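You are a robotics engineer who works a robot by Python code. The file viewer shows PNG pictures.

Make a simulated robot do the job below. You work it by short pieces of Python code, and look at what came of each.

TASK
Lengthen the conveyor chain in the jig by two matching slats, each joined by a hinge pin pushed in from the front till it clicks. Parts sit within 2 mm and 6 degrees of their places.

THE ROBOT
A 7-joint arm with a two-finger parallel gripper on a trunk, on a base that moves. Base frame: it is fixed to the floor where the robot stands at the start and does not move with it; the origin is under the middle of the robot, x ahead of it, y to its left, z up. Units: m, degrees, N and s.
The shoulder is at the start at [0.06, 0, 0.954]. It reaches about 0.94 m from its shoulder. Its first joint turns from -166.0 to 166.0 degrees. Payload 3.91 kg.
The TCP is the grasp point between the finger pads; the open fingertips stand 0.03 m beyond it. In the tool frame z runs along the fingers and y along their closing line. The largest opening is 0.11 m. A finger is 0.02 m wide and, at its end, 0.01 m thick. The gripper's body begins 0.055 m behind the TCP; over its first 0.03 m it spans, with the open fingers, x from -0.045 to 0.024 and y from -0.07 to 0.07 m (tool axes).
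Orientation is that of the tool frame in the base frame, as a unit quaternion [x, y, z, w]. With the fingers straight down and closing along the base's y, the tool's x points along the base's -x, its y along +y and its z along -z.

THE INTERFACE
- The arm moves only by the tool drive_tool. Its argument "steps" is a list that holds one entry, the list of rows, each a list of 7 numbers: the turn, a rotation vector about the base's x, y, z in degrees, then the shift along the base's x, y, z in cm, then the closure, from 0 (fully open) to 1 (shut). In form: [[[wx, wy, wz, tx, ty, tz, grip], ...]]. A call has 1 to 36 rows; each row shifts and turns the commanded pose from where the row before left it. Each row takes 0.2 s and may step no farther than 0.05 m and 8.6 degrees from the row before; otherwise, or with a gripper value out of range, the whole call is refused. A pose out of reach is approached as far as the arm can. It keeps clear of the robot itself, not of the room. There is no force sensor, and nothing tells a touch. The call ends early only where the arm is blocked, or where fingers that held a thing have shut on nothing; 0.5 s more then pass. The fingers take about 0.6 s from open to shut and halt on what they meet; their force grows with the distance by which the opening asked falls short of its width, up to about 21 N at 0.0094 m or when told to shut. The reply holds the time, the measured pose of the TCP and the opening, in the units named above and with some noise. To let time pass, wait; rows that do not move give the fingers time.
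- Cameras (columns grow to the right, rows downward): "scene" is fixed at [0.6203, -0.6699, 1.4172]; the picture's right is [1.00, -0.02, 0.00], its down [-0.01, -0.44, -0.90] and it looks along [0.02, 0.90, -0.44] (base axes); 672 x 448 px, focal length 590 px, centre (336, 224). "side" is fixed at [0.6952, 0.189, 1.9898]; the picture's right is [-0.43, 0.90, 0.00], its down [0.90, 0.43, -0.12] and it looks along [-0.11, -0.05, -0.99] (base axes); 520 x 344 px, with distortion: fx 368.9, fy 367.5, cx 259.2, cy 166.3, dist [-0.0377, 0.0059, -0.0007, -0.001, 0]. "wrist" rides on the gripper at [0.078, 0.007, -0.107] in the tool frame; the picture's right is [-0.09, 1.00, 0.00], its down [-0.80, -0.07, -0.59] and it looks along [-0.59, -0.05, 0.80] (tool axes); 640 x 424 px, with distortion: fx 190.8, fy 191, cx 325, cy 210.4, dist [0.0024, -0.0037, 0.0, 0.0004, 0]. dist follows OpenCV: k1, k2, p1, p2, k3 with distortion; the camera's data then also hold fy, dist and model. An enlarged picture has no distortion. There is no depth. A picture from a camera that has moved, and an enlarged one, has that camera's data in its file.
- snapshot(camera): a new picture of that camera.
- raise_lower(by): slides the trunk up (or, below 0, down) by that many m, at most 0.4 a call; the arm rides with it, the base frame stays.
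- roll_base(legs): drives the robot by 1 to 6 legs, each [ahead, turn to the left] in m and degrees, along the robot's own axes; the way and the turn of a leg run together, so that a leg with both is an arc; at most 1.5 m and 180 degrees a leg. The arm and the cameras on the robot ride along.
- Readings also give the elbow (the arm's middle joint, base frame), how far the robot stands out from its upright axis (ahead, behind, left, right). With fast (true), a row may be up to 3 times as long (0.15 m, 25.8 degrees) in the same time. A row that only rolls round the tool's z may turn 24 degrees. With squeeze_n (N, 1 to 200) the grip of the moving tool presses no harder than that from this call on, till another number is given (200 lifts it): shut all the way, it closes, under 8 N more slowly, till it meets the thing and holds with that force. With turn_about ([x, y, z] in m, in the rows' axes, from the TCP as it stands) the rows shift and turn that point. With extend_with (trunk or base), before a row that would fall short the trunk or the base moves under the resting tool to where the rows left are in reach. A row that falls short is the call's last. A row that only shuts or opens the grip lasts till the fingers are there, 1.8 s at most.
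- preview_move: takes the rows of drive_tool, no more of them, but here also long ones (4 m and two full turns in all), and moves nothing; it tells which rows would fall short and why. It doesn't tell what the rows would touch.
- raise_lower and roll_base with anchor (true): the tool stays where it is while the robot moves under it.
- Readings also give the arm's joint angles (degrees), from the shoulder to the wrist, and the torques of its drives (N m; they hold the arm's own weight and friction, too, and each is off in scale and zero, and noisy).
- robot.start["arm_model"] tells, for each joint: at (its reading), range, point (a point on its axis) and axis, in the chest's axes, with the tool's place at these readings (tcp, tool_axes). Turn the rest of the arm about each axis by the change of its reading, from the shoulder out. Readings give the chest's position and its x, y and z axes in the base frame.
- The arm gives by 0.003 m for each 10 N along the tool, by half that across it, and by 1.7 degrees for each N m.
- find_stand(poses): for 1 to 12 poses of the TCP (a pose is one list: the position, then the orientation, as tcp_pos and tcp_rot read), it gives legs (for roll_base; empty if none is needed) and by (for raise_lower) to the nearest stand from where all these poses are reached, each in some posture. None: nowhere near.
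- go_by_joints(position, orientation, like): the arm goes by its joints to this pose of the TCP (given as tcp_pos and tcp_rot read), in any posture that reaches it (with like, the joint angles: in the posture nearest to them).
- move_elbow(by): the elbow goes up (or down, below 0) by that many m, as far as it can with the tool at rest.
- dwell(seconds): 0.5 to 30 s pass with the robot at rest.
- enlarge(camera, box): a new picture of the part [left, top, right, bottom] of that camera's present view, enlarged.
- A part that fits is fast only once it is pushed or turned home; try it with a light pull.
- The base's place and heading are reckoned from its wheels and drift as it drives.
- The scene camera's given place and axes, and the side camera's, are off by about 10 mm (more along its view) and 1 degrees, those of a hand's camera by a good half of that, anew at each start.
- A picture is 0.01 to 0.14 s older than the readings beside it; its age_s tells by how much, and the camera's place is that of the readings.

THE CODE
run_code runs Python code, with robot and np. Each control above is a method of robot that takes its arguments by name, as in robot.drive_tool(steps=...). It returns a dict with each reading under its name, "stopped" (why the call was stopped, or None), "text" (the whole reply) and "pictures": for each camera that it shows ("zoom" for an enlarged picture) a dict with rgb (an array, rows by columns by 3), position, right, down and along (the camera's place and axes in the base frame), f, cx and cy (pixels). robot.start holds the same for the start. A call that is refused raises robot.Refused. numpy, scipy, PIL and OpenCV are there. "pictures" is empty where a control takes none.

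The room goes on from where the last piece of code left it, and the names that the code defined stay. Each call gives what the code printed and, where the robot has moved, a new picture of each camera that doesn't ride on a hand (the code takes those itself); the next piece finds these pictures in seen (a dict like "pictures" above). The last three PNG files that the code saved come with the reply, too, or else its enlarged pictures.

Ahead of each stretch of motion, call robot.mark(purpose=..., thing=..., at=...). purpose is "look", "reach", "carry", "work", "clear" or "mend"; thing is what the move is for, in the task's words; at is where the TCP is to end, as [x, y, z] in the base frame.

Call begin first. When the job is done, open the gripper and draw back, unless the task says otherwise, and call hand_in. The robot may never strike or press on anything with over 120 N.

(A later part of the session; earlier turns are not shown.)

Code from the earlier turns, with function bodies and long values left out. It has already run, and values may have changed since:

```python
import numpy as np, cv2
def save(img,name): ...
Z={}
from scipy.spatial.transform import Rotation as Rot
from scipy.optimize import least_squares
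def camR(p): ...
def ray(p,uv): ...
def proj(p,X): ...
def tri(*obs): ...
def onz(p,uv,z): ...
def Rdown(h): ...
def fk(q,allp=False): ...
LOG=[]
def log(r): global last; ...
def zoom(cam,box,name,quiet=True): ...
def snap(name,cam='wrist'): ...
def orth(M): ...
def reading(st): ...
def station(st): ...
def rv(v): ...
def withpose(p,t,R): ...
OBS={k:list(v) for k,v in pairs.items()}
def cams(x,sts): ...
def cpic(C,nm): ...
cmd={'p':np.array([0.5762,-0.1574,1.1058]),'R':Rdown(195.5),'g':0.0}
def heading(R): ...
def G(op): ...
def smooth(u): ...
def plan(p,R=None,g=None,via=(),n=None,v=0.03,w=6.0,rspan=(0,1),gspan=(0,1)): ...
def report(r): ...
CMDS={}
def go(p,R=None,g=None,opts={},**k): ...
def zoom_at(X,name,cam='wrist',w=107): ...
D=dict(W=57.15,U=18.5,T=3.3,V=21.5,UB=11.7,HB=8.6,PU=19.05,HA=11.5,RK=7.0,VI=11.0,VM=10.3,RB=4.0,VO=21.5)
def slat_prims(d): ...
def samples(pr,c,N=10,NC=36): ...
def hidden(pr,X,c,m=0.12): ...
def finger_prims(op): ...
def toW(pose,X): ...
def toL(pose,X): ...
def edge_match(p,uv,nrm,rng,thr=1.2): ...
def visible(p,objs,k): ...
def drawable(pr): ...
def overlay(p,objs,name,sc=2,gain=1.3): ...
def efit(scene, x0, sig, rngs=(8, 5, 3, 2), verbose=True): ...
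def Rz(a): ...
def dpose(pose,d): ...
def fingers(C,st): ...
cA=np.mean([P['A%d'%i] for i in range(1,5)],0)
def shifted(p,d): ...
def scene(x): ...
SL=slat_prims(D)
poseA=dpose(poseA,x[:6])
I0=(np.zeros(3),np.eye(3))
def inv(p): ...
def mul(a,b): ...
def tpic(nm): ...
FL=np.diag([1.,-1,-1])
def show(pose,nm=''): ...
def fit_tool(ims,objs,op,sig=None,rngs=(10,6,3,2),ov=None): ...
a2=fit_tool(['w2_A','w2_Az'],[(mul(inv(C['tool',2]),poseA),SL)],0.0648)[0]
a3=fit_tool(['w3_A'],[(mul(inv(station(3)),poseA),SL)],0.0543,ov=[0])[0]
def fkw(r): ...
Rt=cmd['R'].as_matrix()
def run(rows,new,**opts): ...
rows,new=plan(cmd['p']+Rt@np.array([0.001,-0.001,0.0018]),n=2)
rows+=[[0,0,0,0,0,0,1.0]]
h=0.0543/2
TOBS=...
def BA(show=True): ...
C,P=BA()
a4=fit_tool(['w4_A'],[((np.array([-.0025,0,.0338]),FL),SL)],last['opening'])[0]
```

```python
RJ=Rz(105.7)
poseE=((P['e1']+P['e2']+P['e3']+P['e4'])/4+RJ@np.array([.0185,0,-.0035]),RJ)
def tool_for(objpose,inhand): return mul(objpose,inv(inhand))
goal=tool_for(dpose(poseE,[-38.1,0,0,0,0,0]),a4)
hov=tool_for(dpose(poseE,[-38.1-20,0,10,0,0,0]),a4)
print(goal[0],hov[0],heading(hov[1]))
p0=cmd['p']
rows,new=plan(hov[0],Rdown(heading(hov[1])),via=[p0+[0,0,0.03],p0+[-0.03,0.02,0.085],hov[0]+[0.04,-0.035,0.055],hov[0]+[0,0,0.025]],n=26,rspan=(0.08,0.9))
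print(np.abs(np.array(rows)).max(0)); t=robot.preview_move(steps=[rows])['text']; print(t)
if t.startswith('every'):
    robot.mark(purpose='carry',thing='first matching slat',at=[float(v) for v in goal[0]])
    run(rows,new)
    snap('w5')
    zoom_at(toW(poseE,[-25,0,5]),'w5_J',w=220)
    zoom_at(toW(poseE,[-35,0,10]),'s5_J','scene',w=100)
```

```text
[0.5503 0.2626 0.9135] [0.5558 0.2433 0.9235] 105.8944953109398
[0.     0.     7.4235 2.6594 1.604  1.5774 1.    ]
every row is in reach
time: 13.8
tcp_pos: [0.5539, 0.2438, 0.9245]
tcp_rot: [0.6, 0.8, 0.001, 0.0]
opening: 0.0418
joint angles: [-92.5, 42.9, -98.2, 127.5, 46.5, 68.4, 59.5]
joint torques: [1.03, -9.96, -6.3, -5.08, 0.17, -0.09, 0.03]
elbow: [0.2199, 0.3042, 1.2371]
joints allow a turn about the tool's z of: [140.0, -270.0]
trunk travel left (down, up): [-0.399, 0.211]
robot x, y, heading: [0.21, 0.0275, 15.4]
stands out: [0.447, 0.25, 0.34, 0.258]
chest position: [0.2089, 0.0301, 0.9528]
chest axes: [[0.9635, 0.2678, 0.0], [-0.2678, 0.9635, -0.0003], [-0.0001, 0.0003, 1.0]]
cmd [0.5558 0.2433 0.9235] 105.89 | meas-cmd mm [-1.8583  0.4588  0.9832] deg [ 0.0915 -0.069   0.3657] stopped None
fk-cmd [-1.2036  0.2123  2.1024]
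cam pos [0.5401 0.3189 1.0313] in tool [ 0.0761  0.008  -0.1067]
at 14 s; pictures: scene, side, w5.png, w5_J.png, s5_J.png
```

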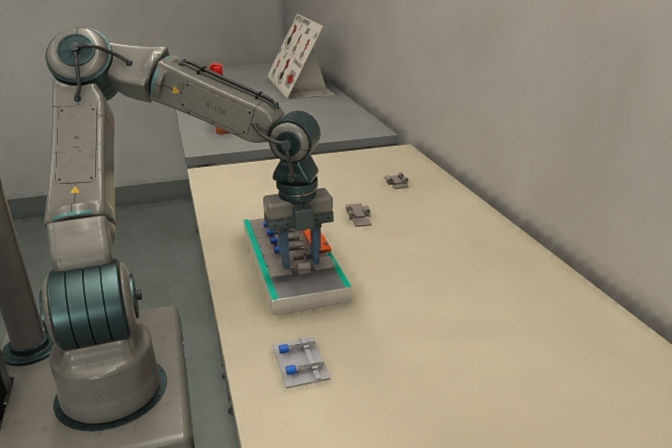

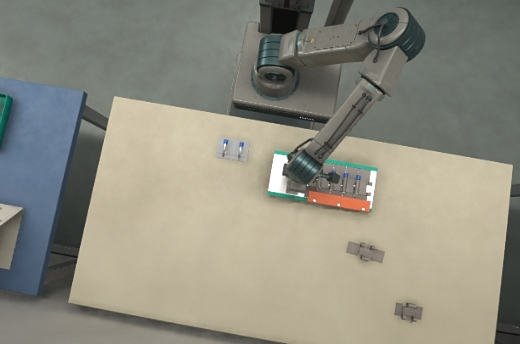

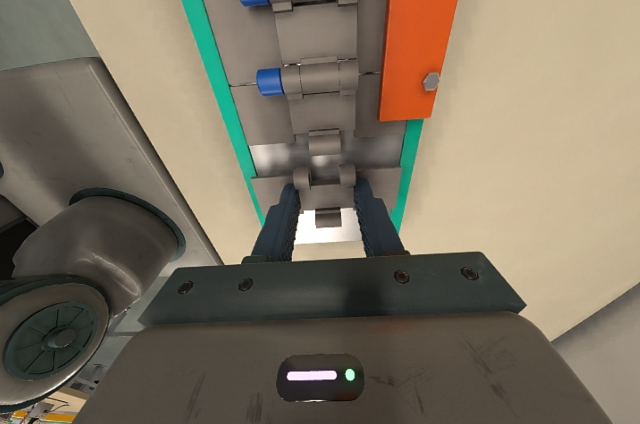

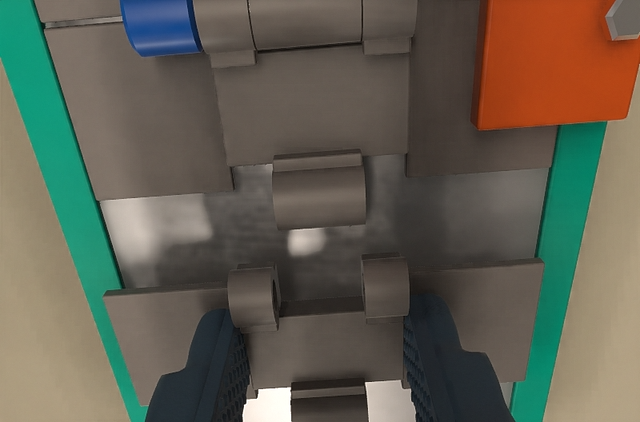

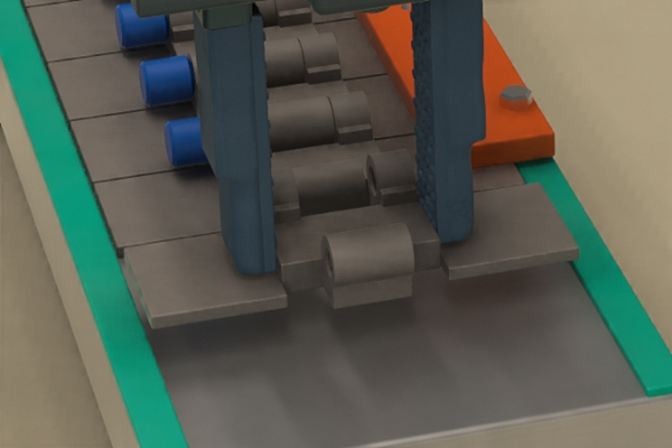

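```python
zoom('wrist',[170,20,490,232],'w5_W'); zoom_at(toW(poseE,[-30,0,12]),'w5_K',w=107)
def shift_prims(pr,du):
    out=[]
    for q in pr:
        if q[0] in('box','occ'): out.append((q[0],np.add(q[1],[du,0,0]),np.add(q[2],[du,0,0])))
        else: out.append((q[0],q[1]+du,*q[2:]))
    return out
J=dict(RI=57.9,RO=68.5,RH=2.0,U0=-128,CU=-5,CV=-37,CT=12,H0=21.5,H1=36.5,HR=7.0,RC=0.)
def jig_prims(j,ns=5):
    pr=[]
    for i in range(ns): pr+=shift_prims(SL,38.1*i)
    for i in range(min(ns,4)): pr.append(('cyl',19.05+38.1*i,D['HA'],j['HR'],j['H0'],j['H1'],0))
    pr.append(('box',(j['U0'],j['RI']+j['RC'],-0.01),(190,j['RO']+j['RC'],j['RH']))); pr.append(('box',(j['U0'],-j['RO']+j['RC'],-0.01),(190,-j['RI']+j['RC'],j['RH'])))
    for s in(-1,1):
        for v in(j['RI'],j['RO']): pr.append(('line',(j['U0'],s*v+j['RC'],j['RH']),(-20,s*v+j['RC'],j['RH']),20))
    pr.append(('box',(j['CU'],-j['RO']+j['RC'],4),(175,j['CV'],j['CT'])))
    return pr
jk=list(J); CP={nm:cpic(C,nm) for nm in['s_jig','s_end','t_jig','t_end']}
E5=mul(inv(station(5)),poseE)
def scene(x):
    j=dict(zip(jk,x[18:])); pr=jig_prims(j); pr3=jig_prims(j,3)
    out=[(nm,shifted(CP[nm],x[-2:]*(nm[0]=='t')*CP[nm]['f']/1500),[(dpose(poseE,x[:6]),pr)]) for nm in CP]
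    o=[(dpose(E5,x[6:12]),pr3),(dpose(a4,x[12:18]),SL),(I0,finger_prims(.0418))]
    return out+[(nm,tpic(nm),o) for nm in('w5_W','w5_J','w5_K')]
import time;t0=time.time()
x,sd=efit(scene,[0]*18+[J[k] for k in jk]+[0,0],[2,2,2,.3,.3,1]+[2,2,2,.5,.5,1]*2+[2]*len(jk)+[1,1],rngs=(9,5,3,2))
print(time.time()-t0); print(x[:18].reshape(-1,6),x[-2:]); print({k:round(float(v),2) for k,v in zip(jk,x[18:])})
S=scene(x)
def rel(a,b,nm=''):
    r=mul(inv(a),b); print(nm,'pos',1000*r[0],'rot',np.degrees(Rot.from_matrix(r[1]).as_rotvec())); return r
rel(S[4][2][0][0],S[4][2][1][0],'held in E')
for i in (0,4,6): overlay(S[i][1],S[i][2],'ov%d'%i)
```

```text
n 8633 rms 0.588
34.96524715423584
[[-0.7157  0.2297  0.7327  0.0622 -0.0258 -0.14  ]
 [-0.2475 -0.4756  0.0479 -0.2095  0.0245 -0.1978]
 [ 0.005  -0.0133  0.0695  0.0248  0.2296  0.0319]] [1.0767 0.6356]
{'RI': 57.85, 'RO': 69.03, 'RH': 2.4, 'U0': -129.28, 'CU': -6.92, 'CV': -36.39, 'CT': 11.29, 'H0': 21.49, 'H1': 35.14, 'HR': 6.51, 'RC': 0.07}
held in E pos [-57.6776   1.3654  11.0317] rot [ 0.1763 -0.0207  0.5784]
at 14 s; pictures: ov0.png, ov4.png, ov6.png
```

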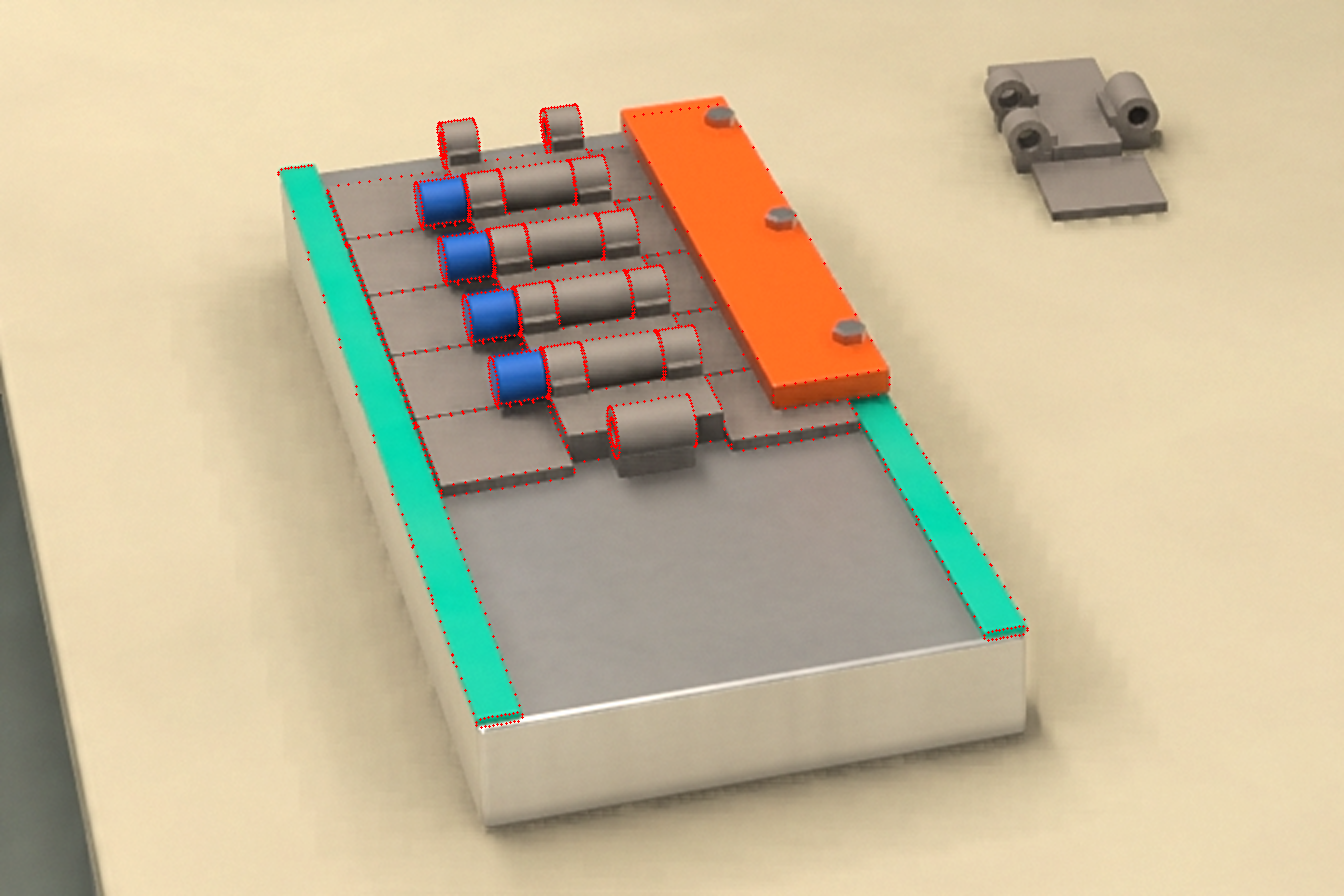

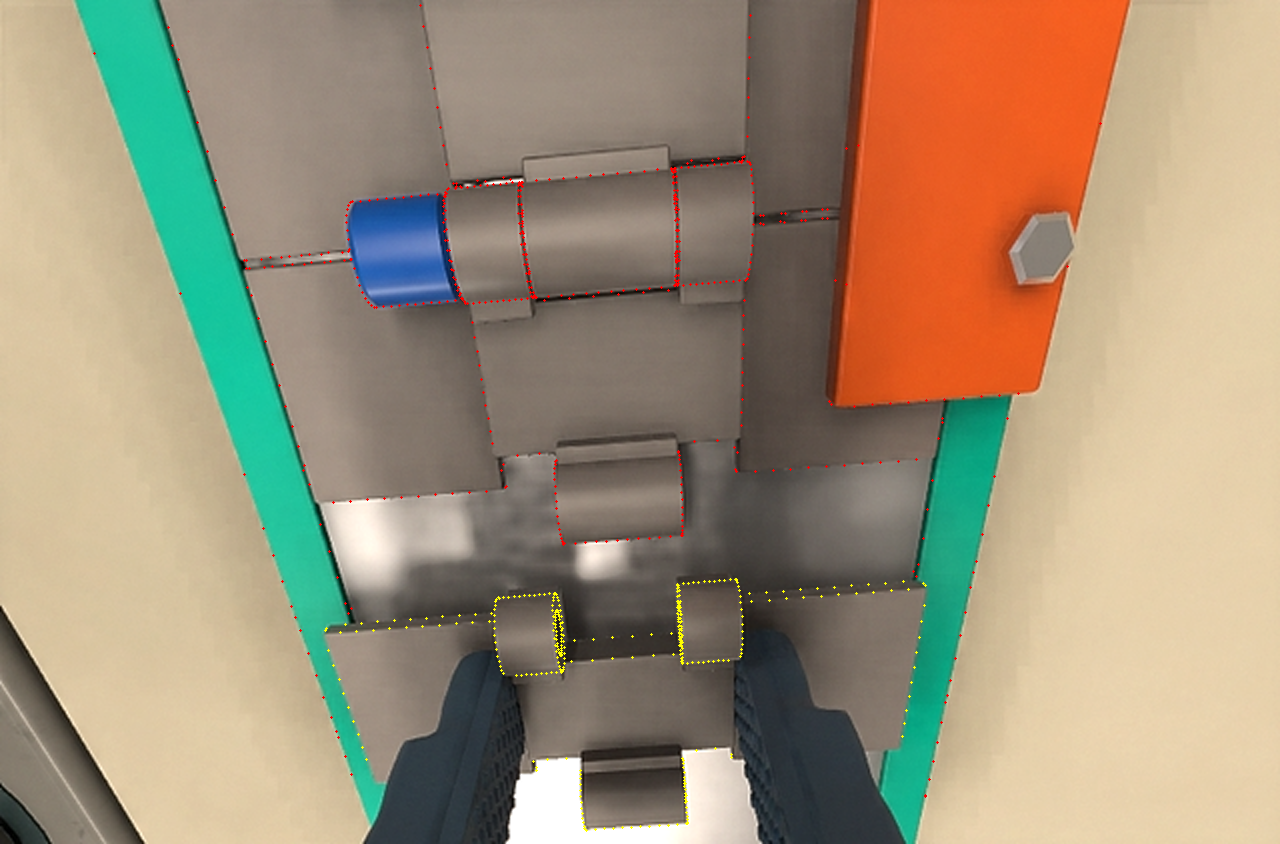

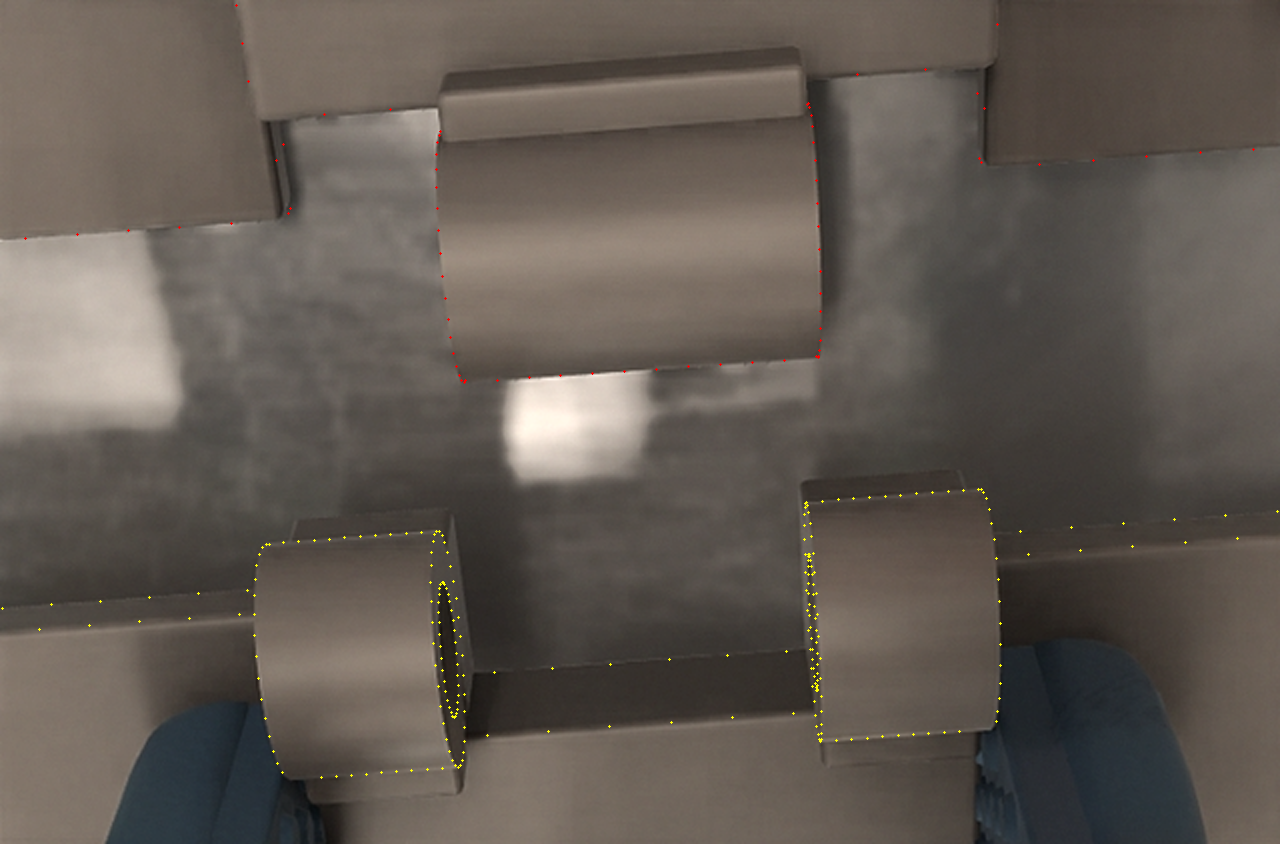

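```python
J.update({k:float(v) for k,v in zip(jk,x[18:])}); J['RC']=0; JP=jig_prims(J); JP3=jig_prims(J,3)
poseE=dpose(poseE,x[:6]); RJ=Rz(heading(poseE[1])); poseE=(poseE[0],RJ); print(poseE[0],heading(RJ))
Et,held=S[4][2][0][0],S[4][2][1][0]
def stepJ(d,yaw=0,via=(),**k):
    global Et
    d=RJ@np.array(d)/1000
    rows,new=plan(cmd['p']+d,Rot.from_matrix(Rz(yaw))*cmd['R'],via=[cmd['p']+RJ@np.array(v)/1000 for v in via],**k)
    old=(cmd['p'],cmd['R'].as_matrix()); run(rows,new)
    Et=mul(mul(inv((cmd['p'],cmd['R'].as_matrix())),old),Et)
def look_slat(prims=None,ov=[1]):
    global Et,held
    n=len(LOG); zoom('wrist',[170,20,490,232],'w%d_W'%n); zoom('wrist',[235,110,415,229],'w%d_J'%n)
    Et,held=fit_tool(['w%d_W'%n,'w%d_J'%n],[(Et,prims or JP3),(held,SL)],last['opening'],sig=[2,2,2,.5,.5,1]*2,rngs=(8,5,3,2),ov=ov)
    return rel(Et,held,'held in E')
stepJ([4.0,-1.37,-9.6],-0.55,via=[[2,-1.37,-4]],n=5)
zoom_at(toW(poseE,[-35,0,10]),'s6_J','scene',w=100)
r6=look_slat()
```

```text
[0.5408 0.2959 0.88  ] 105.56003374548182
time: 14.8
tcp_pos: [0.5569, 0.2476, 0.9177]
tcp_rot: [0.604, 0.797, 0.002, 0.002]
opening: 0.0418
joint angles: [-91.7, 43.6, -96.5, 127.6, 47.9, 67.3, 60.0]
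joint torques: [0.15, -9.9, -5.49, -4.29, 0.32, 0.2, 0.04]
elbow: [0.2262, 0.3022, 1.234]
joints allow a turn about the tool's z of: [130.0, -270.0]
trunk travel left (down, up): [-0.399, 0.211]
robot x, y, heading: [0.21, 0.0275, 15.4]
stands out: [0.449, 0.25, 0.343, 0.258]
chest position: [0.2087, 0.0299, 0.9529]
chest axes: [[0.9635, 0.2678, 0.0002], [-0.2678, 0.9635, -0.0001], [-0.0002, 0.0001, 1.0]]
cmd [0.556  0.2476 0.9139] 105.34 | meas-cmd mm [0.8949 0.0379 3.7832] deg [ 0.0433 -0.3212  0.3428] stopped None
fk-cmd [1.0197 0.6997 3.2143]
n 1448 rms 0.519
 in tool mm [51.4505 -1.597  36.9753] rot [ 0.2376 -0.0294 -0.1467]
   sd [0.0255 0.0156 0.0633 0.0463 0.0826 0.0232]
 in tool mm [-2.662   0.0348 34.2214] rot [ 0.1296 -0.0878 -0.1808]
   sd [0.0536 0.0206 0.0756 0.0663 0.142  0.0376]
held in E pos [-54.1067  -1.759    2.7887] rot [-0.1079 -0.0586 -0.0339]
at 15 s; pictures: scene, side, w6_W.png, w6_J.png, ov_w6_J.png
```

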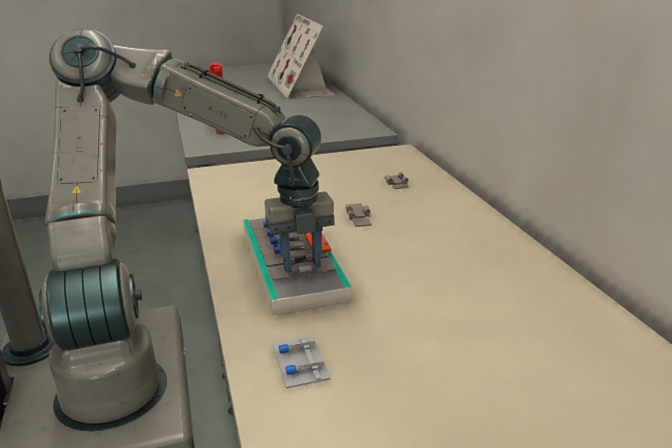

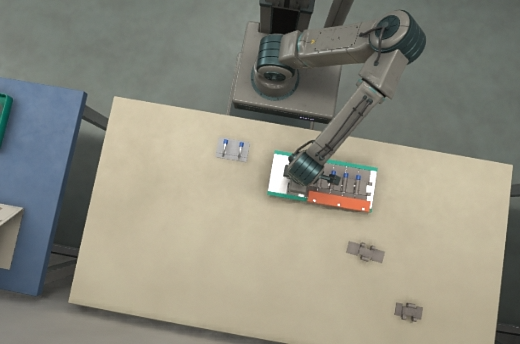

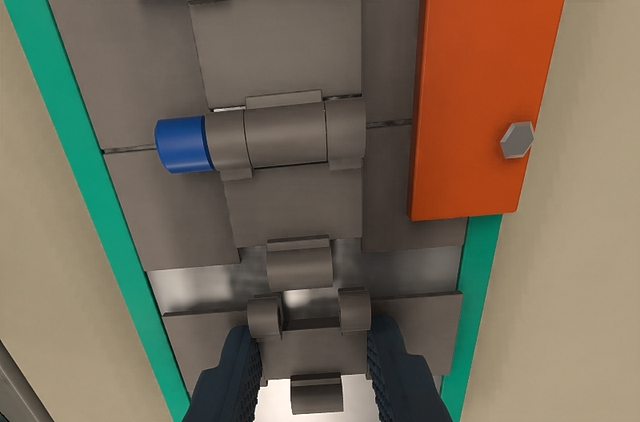

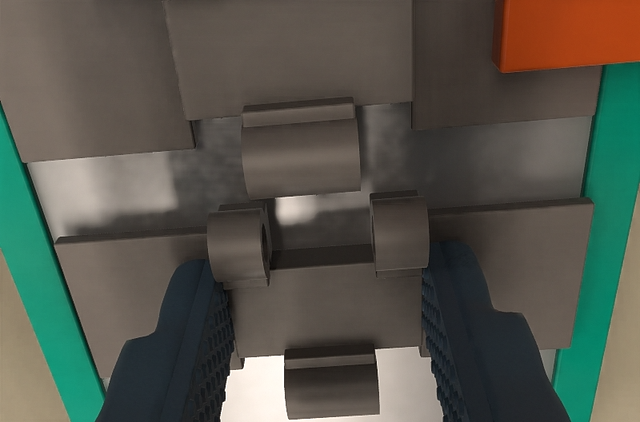

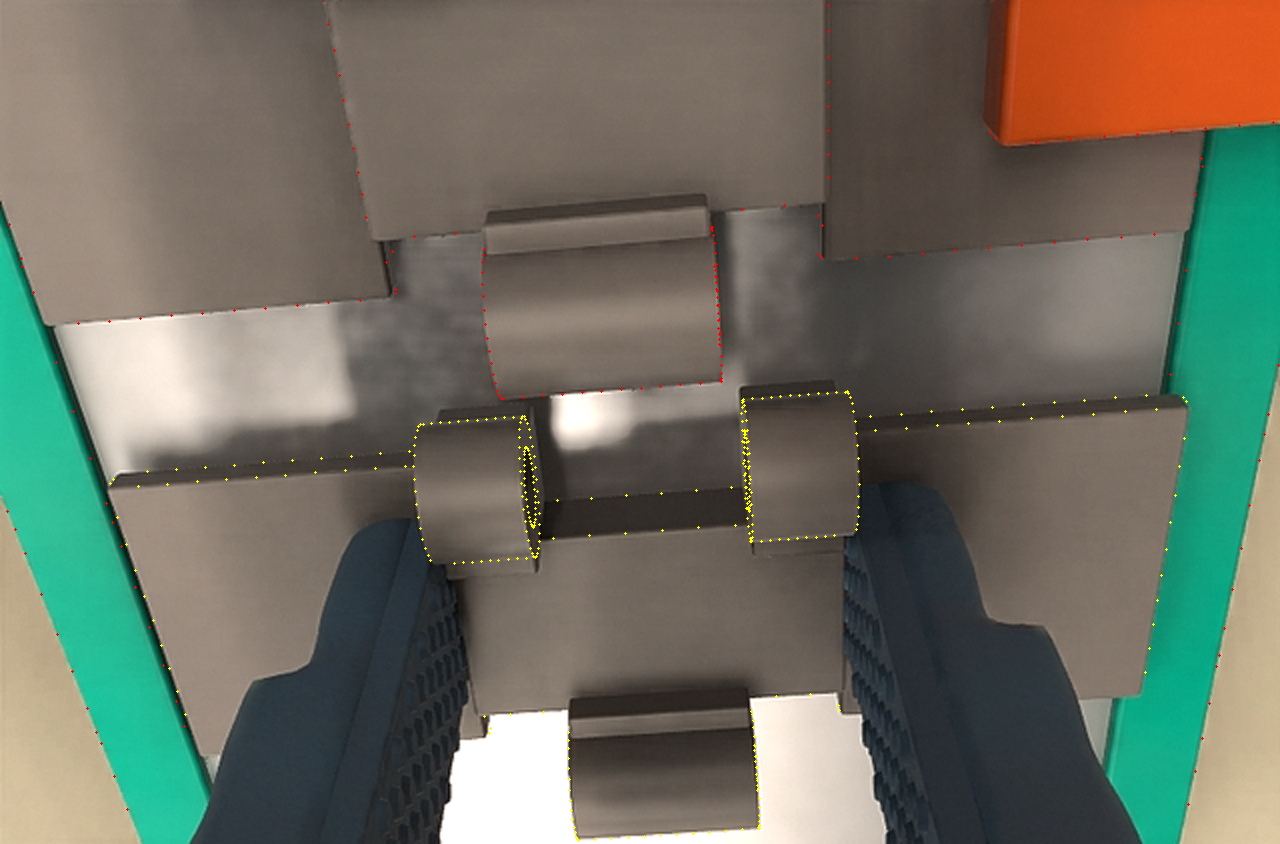

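```python
def err(Et_,st):
    T=mul(poseE,inv(Et_)); c=CMDS[st]; r=reading(st); f=fkw(r); s=station(st)
    rr=lambda R:np.degrees(RJ.T@Rot.from_matrix(orth(R)@c['R'].as_matrix().T).as_rotvec())
    print(st,'cmd in E',toL(poseE,c['p']),'\n  vis-cmd',1000*RJ.T@(T[0]-c['p']),rr(T[1]),'\n  fk-cmd',1000*RJ.T@(f[0]-c['p']),rr(f[1]),'\n  read-cmd',1000*RJ.T@(s[0]-c['p']),rr(s[1]))
err(S[4][2][0][0],5); err(Et,6)
save(Z['s6_J']['rgb'],'s6.png')
```

```text
5 cmd in E [-54.6043  -0.2874  43.5186] 
  vis-cmd [-0.4488  1.6764  1.7068] [ 0.1119 -0.0138  0.4065] 
  fk-cmd [0.5273 1.1025 2.1024] [ 0.0192 -0.0619  0.256 ] 
  read-cmd [0.0418 1.1931 1.0399] [-0.0975  0.0111  0.3487]
6 cmd in E [-50.6043  -1.6574  33.9186] 
  vis-cmd [-0.8232  0.082   3.0897] [-0.2375  0.0299  0.3623] 
  fk-cmd [ 0.4005 -1.17    3.2143] [-0.37    0.0953  0.1509] 
  read-cmd [-0.4614 -1.416   3.4861] [-0.2923  0.1097  0.2989]
at 15 s; pictures: s6.png
```

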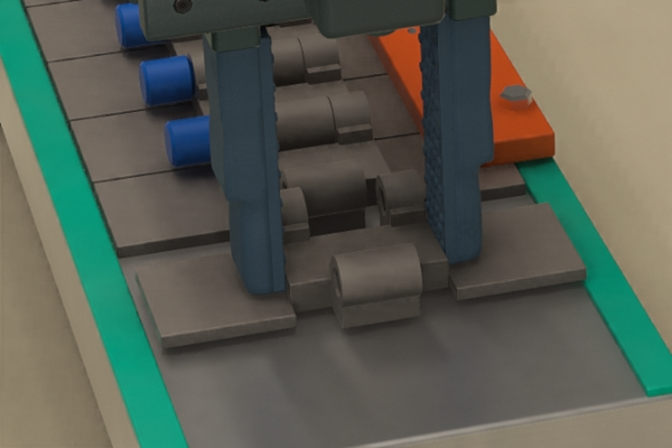

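```python
def rowsJ(L,g=None,**opts):
    global Et
    rows=[];p=cmd['p'].copy();R=cmd['R'];gg=cmd['g']
    for d in L:
        dd=RJ@np.array(d[:3],float)/1000; w=RJ@np.array(d[3:6],float) if len(d)>=6 else np.zeros(3)
        if len(d) in(4,7): gg=float(d[-1])
        rows.append([*map(float,w),*map(float,100*dd),gg]); p=p+dd; R=Rot.from_rotvec(np.radians(w))*R
    old=(cmd['p'],cmd['R'].as_matrix()); r=run(rows,{'p':p,'R':R,'g':gg},**opts)
    Et=mul(mul(inv((cmd['p'],cmd['R'].as_matrix())),old),Et); return r
rowsJ([[0,0.5,1.5],[0.2,0.3,0],[0.3,0,-0.8],[0.3,0,-0.8]])
r7=look_slat(); err(Et,7)
```

```text
time: 15.7
tcp_pos: [0.5564, 0.2478, 0.9175]
tcp_rot: [0.605, 0.796, 0.003, 0.003]
opening: 0.0418
joint angles: [-92.0, 43.6, -96.6, 127.8, 48.0, 67.1, 60.0]
joint torques: [-0.13, -9.49, -4.98, -3.62, 0.21, 0.45, -0.02]
elbow: [0.2251, 0.3022, 1.2319]
joints allow a turn about the tool's z of: [130.0, -270.0]
trunk travel left (down, up): [-0.399, 0.211]
robot x, y, heading: [0.21, 0.0275, 15.4]
stands out: [0.449, 0.25, 0.343, 0.258]
chest position: [0.2088, 0.0299, 0.9529]
chest axes: [[0.9635, 0.2677, 0.0002], [-0.2677, 0.9635, 0.0], [-0.0002, 0.0, 1.0]]
cmd [0.555  0.2481 0.9138] 105.34 | meas-cmd mm [ 1.3802 -0.3182  3.6832] deg [ 0.0649 -0.4819  0.1822] stopped None
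fk-cmd [1.0928 0.5401 2.9131]
n 1436 rms 0.519
 in tool mm [51.0747 -1.3509 36.7746] rot [ 0.4105 -0.0312 -0.1456]
   sd [0.0258 0.0154 0.0632 0.0465 0.0823 0.0233]
 in tool mm [-2.6643  0.0453 34.2226] rot [ 0.1103 -0.0393 -0.1696]
   sd [0.0536 0.0206 0.0755 0.0662 0.1425 0.0376]
held in E pos [-53.7339  -1.5143   2.5916] rot [-0.3002 -0.0086 -0.0239]
7 cmd in E [-49.8043  -0.8574  33.8186] 
  vis-cmd [-1.2471 -0.3596  2.993 ] [-0.4104  0.0319  0.3611] 
  fk-cmd [ 0.2271 -1.1976  2.9131] [-0.5138  0.0949  0.2028] 
  read-cmd [-0.6622 -1.1592  3.1568] [-0.5487  0.1137  0.1878]
at 16 s; pictures: scene, side, w7_W.png, w7_J.png, ov_w7_J.png
```

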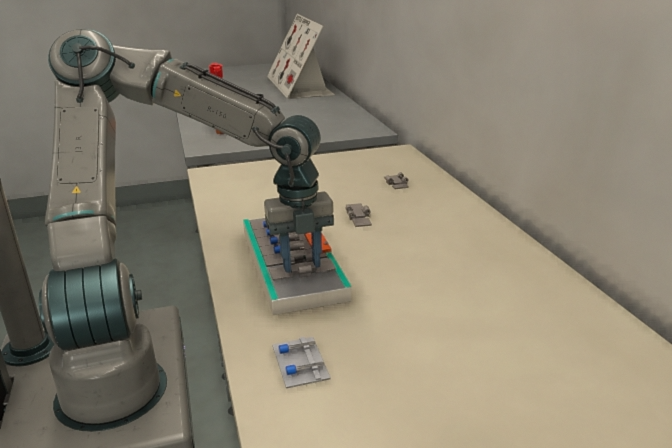

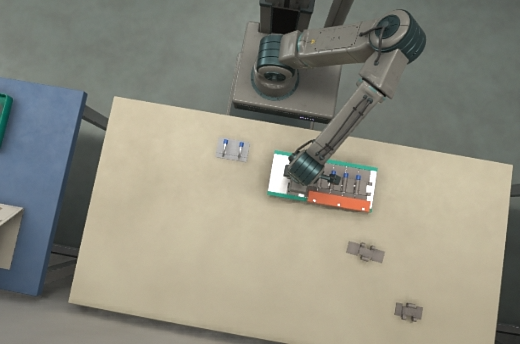

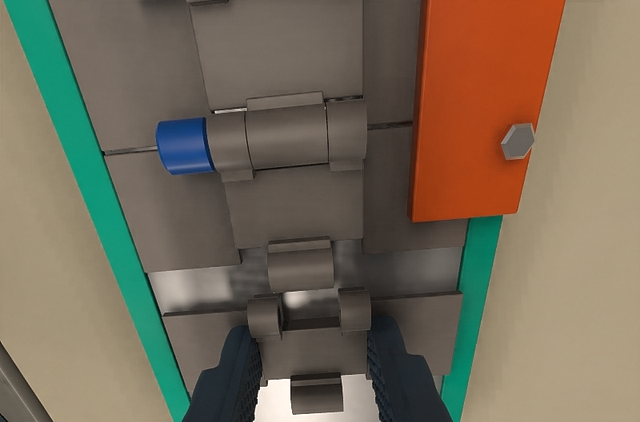

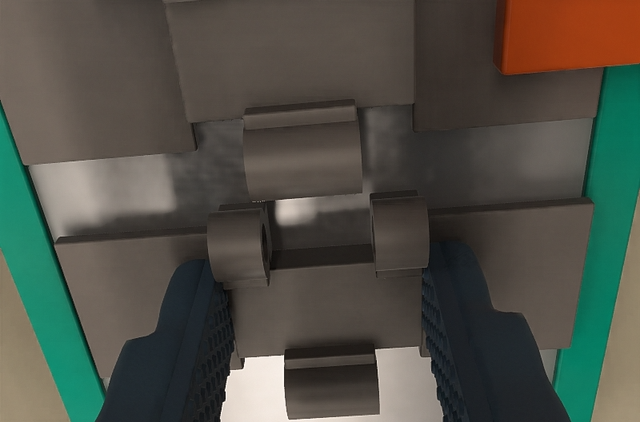

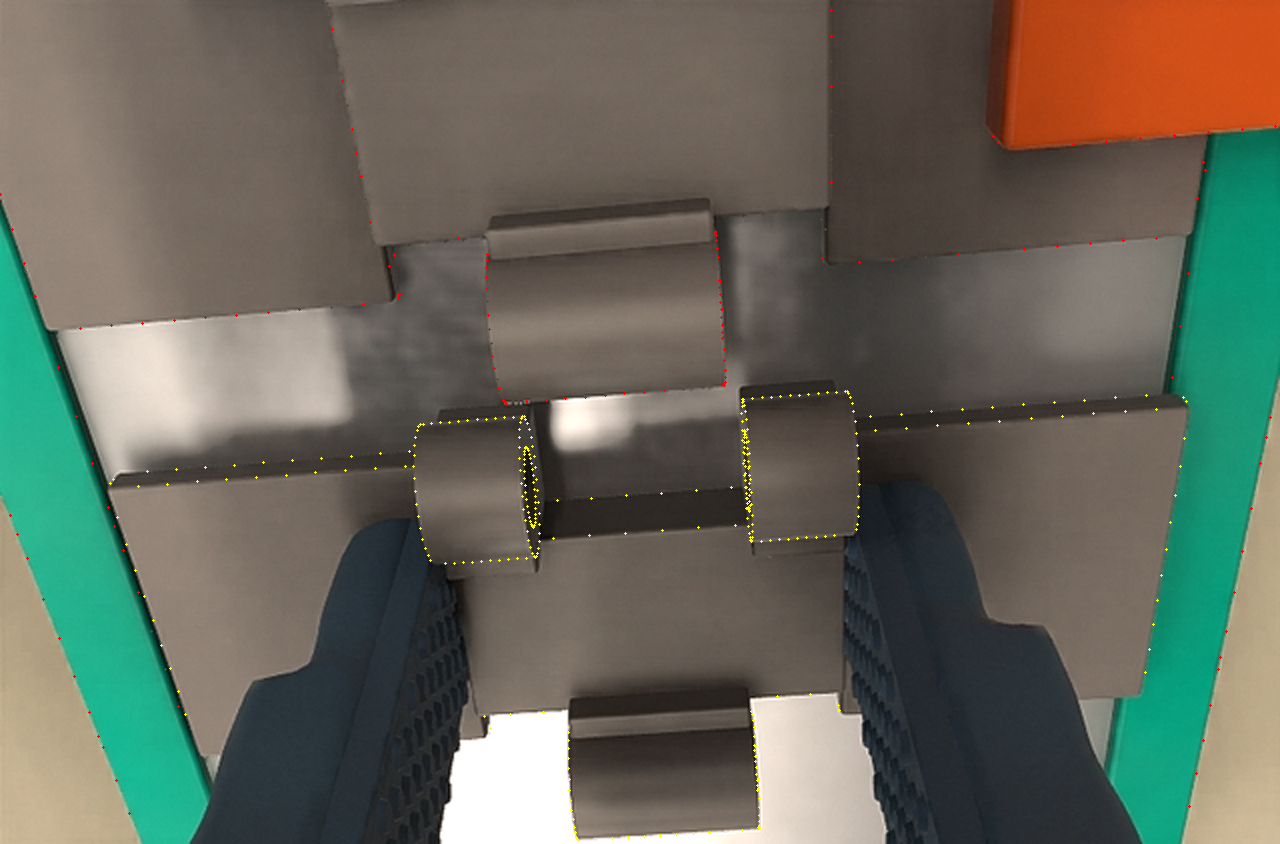

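```python
rowsJ([[0,0.1,2.0],[0,0.2,1.5],[0,0,0]])
r8=look_slat(ov=None); err(Et,8)
```

```text
time: 16.6
tcp_pos: [0.5543, 0.2485, 0.9171]
tcp_rot: [0.606, 0.795, 0.0, 0.001]
opening: 0.0418
joint angles: [-92.1, 43.6, -96.8, 127.6, 47.7, 67.8, 60.6]
joint torques: [0.56, -10.21, -6.61, -5.42, 0.16, 0.1, 0.07]
elbow: [0.2261, 0.3021, 1.2309]
joints allow a turn about the tool's z of: [130.0, -270.0]
trunk travel left (down, up): [-0.399, 0.211]
robot x, y, heading: [0.21, 0.0275, 15.4]
stands out: [0.448, 0.25, 0.343, 0.258]
chest position: [0.2089, 0.0301, 0.9528]
chest axes: [[0.9634, 0.268, -0.0001], [-0.268, 0.9634, -0.0002], [0.0, 0.0002, 1.0]]
cmd [0.5547 0.248  0.9173] 105.34 | meas-cmd mm [-0.4308  0.4623 -0.2168] deg [-0.0695 -0.0912  0.0216] stopped None
fk-cmd [-0.1262  0.9887  1.0233]
n 1412 rms 0.509
 in tool mm [50.0178 -0.2257 37.9931] rot [0.0764 0.075  0.153 ]
   sd [0.0269 0.0155 0.064  0.0479 0.0857 0.024 ]
 in tool mm [-2.662   0.046  34.2113] rot [ 0.1206 -0.0411 -0.1836]
   sd [0.0546 0.0207 0.0755 0.0666 0.1435 0.0382]
held in E pos [-52.6853  -0.126    3.7131] rot [ 0.0444 -0.1164 -0.3365]
8 cmd in E [-49.8043  -0.5574  37.3186] 
  vis-cmd [-0.2636  0.516   0.6092] [-0.0765 -0.0749  0.0625] 
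  fk-cmd [ 0.9863 -0.1436  1.0233] [-0.0515 -0.002  -0.1901] 
  read-cmd [ 0.3238 -0.1125 -0.1652] [-0.0121  0.0447 -0.0632]
at 17 s; pictures: scene, side, w8_W.png, w8_J.png
```

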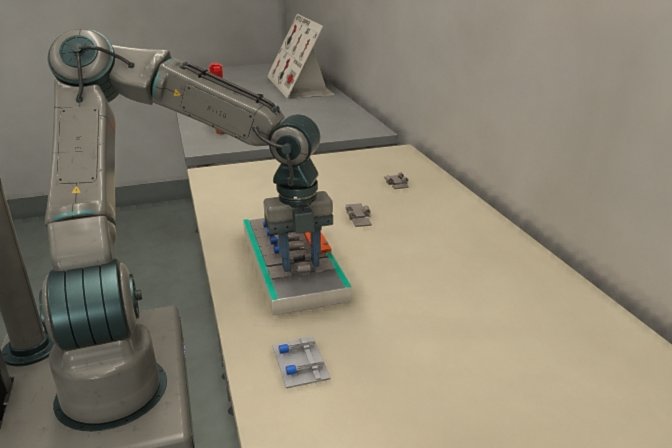

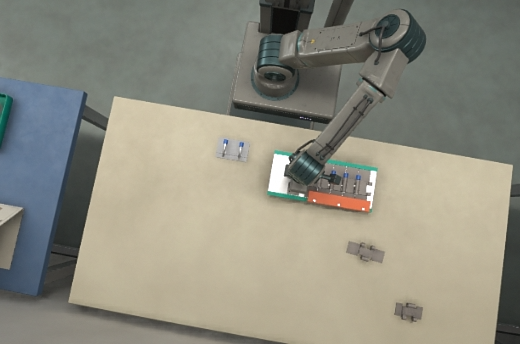

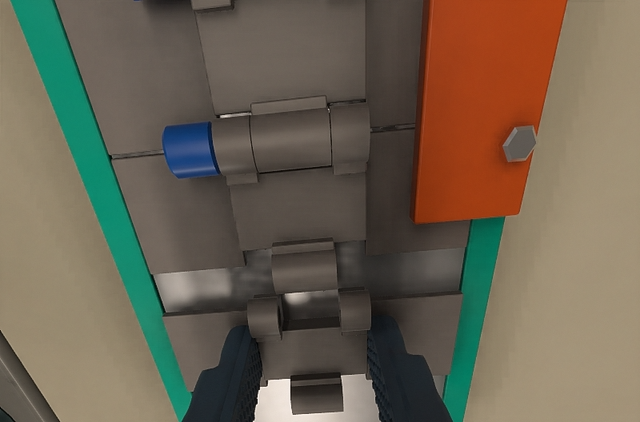

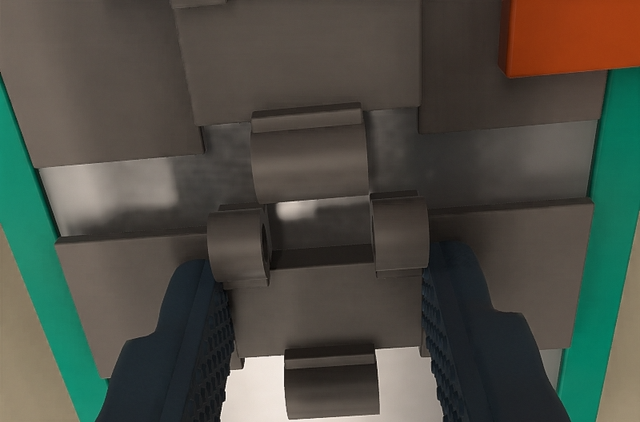

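```python
rowsJ([[0.3,0.15,-0.2,0,0,0.3],[0.8,0,-0.4],[1.4,0,-0.6],[1.8,0,-0.7],[1.7,0,-0.6],[0,0,0]])
r9=look_slat(ov=None); err(Et,9)
```

```text
time: 18.1
tcp_pos: [0.554, 0.2535, 0.9149]
tcp_rot: [0.604, 0.797, 0.001, 0.0]
opening: 0.0418
joint angles: [-92.5, 43.8, -96.2, 127.5, 48.1, 67.6, 60.8]
joint torques: [0.39, -11.07, -6.83, -4.89, 0.1, -0.02, 0.03]
elbow: [0.2217, 0.3032, 1.2318]
joints allow a turn about the tool's z of: [130.0, -270.0]
trunk travel left (down, up): [-0.399, 0.211]
robot x, y, heading: [0.21, 0.0275, 15.4]
stands out: [0.448, 0.25, 0.345, 0.258]
chest position: [0.2089, 0.03, 0.9528]
chest axes: [[0.9635, 0.2678, 0.0], [-0.2678, 0.9635, -0.0002], [-0.0001, 0.0002, 1.0]]
cmd [0.553  0.2538 0.9148] 105.64 | meas-cmd mm [ 1.0232 -0.2776  0.0832] deg [ 0.0913 -0.0692  0.0428] stopped None
fk-cmd [-0.1108  0.7977  1.118 ]
n 1499 rms 0.494
 in tool mm [44.5178  0.629  35.7223] rot [ 0.0745 -0.0066 -0.2737]
   sd [0.0201 0.0138 0.0472 0.0443 0.0653 0.0198]
 in tool mm [-2.6468  0.032  34.2281] rot [ 0.1924 -0.1278 -0.2401]
   sd [0.0539 0.0213 0.0765 0.0668 0.1406 0.0385]
held in E pos [-47.1668   0.3736   1.499 ] rot [ 0.1182 -0.1209  0.0337]
9 cmd in E [-43.8043  -0.4074  34.8186] 
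  vis-cmd [-0.712   0.8702  0.9082] [-0.0745  0.0066  0.1893] 
  fk-cmd [ 0.7982 -0.1072  1.118 ] [-0.0734 -0.0023  0.0608] 
  read-cmd [-0.5825 -0.6031  0.3964] [-0.1041  0.017   0.0142]
at 18 s; pictures: scene, side, w9_W.png, w9_J.png
```

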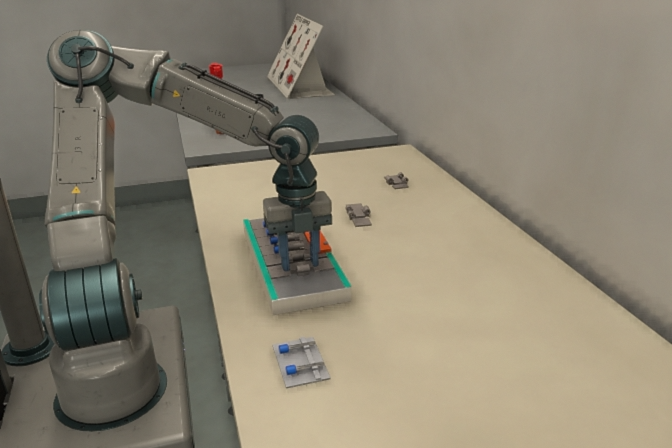

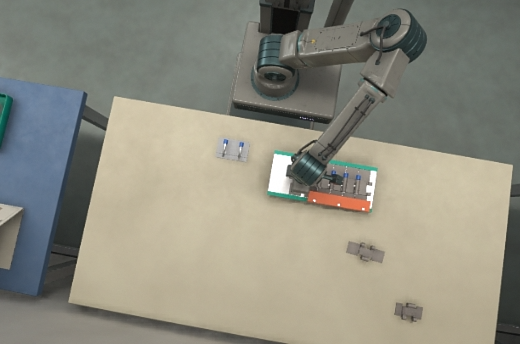

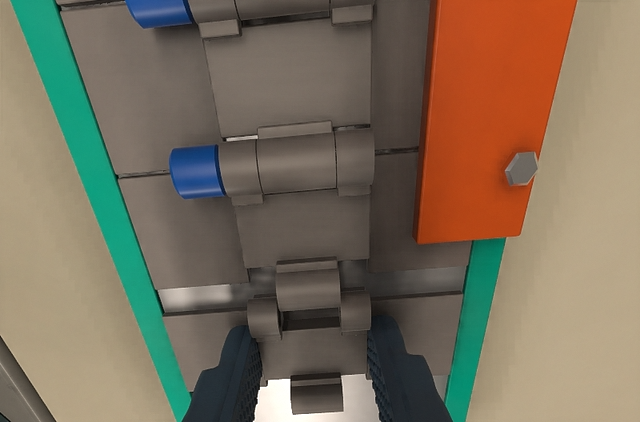

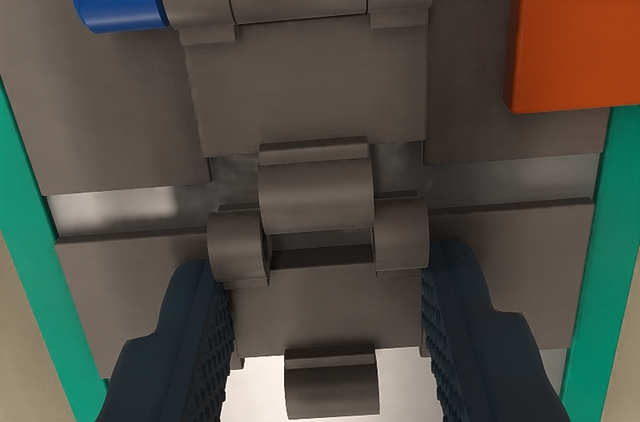

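```python
rowsJ([[1.5,-0.2,-0.2],[2.8,-0.1,-0.3],[2.8,0,-0.3],[1.5,0,-0.2],[0.4,0,-0.1],[0,0,0]])
r10=look_slat(ov=[1]); err(Et,10)
```

```text
time: 19.3
tcp_pos: [0.5512, 0.263, 0.9146]
tcp_rot: [0.604, 0.797, 0.001, 0.0]
opening: 0.0418
joint angles: [-93.1, 44.3, -95.6, 127.0, 48.6, 67.8, 62.0]
joint torques: [0.83, -11.2, -6.55, -4.89, 0.13, -0.03, 0.02]
elbow: [0.2174, 0.3062, 1.229]
joints allow a turn about the tool's z of: [130.0, -280.0]
trunk travel left (down, up): [-0.399, 0.211]
robot x, y, heading: [0.21, 0.0275, 15.4]
stands out: [0.448, 0.25, 0.348, 0.258]
chest position: [0.2089, 0.03, 0.9528]
chest axes: [[0.9635, 0.2678, 0.0], [-0.2678, 0.9635, -0.0002], [0.0, 0.0002, 1.0]]
cmd [0.5509 0.2625 0.9137] 105.64 | meas-cmd mm [0.3484 0.4718 0.8832] deg [ 0.0913 -0.0692  0.0428] stopped None
fk-cmd [-0.0761  0.8995  0.7819]
n 1640 rms 0.51
 in tool mm [35.3309 -0.1126 34.2051] rot [ 0.0692 -0.1142 -0.2578]
   sd [0.0189 0.0127 0.0408 0.0399 0.0614 0.017 ]
 in tool mm [-2.684   0.018  34.3102] rot [ 0.1936 -0.0789 -0.2489]
   sd [0.0637 0.0216 0.0795 0.0701 0.1528 0.0426]
held in E pos [-38.0141  -0.3017  -0.029 ] rot [0.1243 0.0356 0.0087]
10 cmd in E [-34.8043  -0.7074  33.7186] 
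  vis-cmd [-0.4576  0.4774  0.5571] [-0.0693  0.1142  0.1733] 
  fk-cmd [ 0.8869 -0.168   0.7819] [-0.0855  0.0475  0.0488] 
  read-cmd [ 0.3963 -0.4958  0.5506] [-0.1399  0.0231  0.0453]
at 19 s; pictures: scene, side, w10_W.png, w10_J.png, ov_w10_J.png
```

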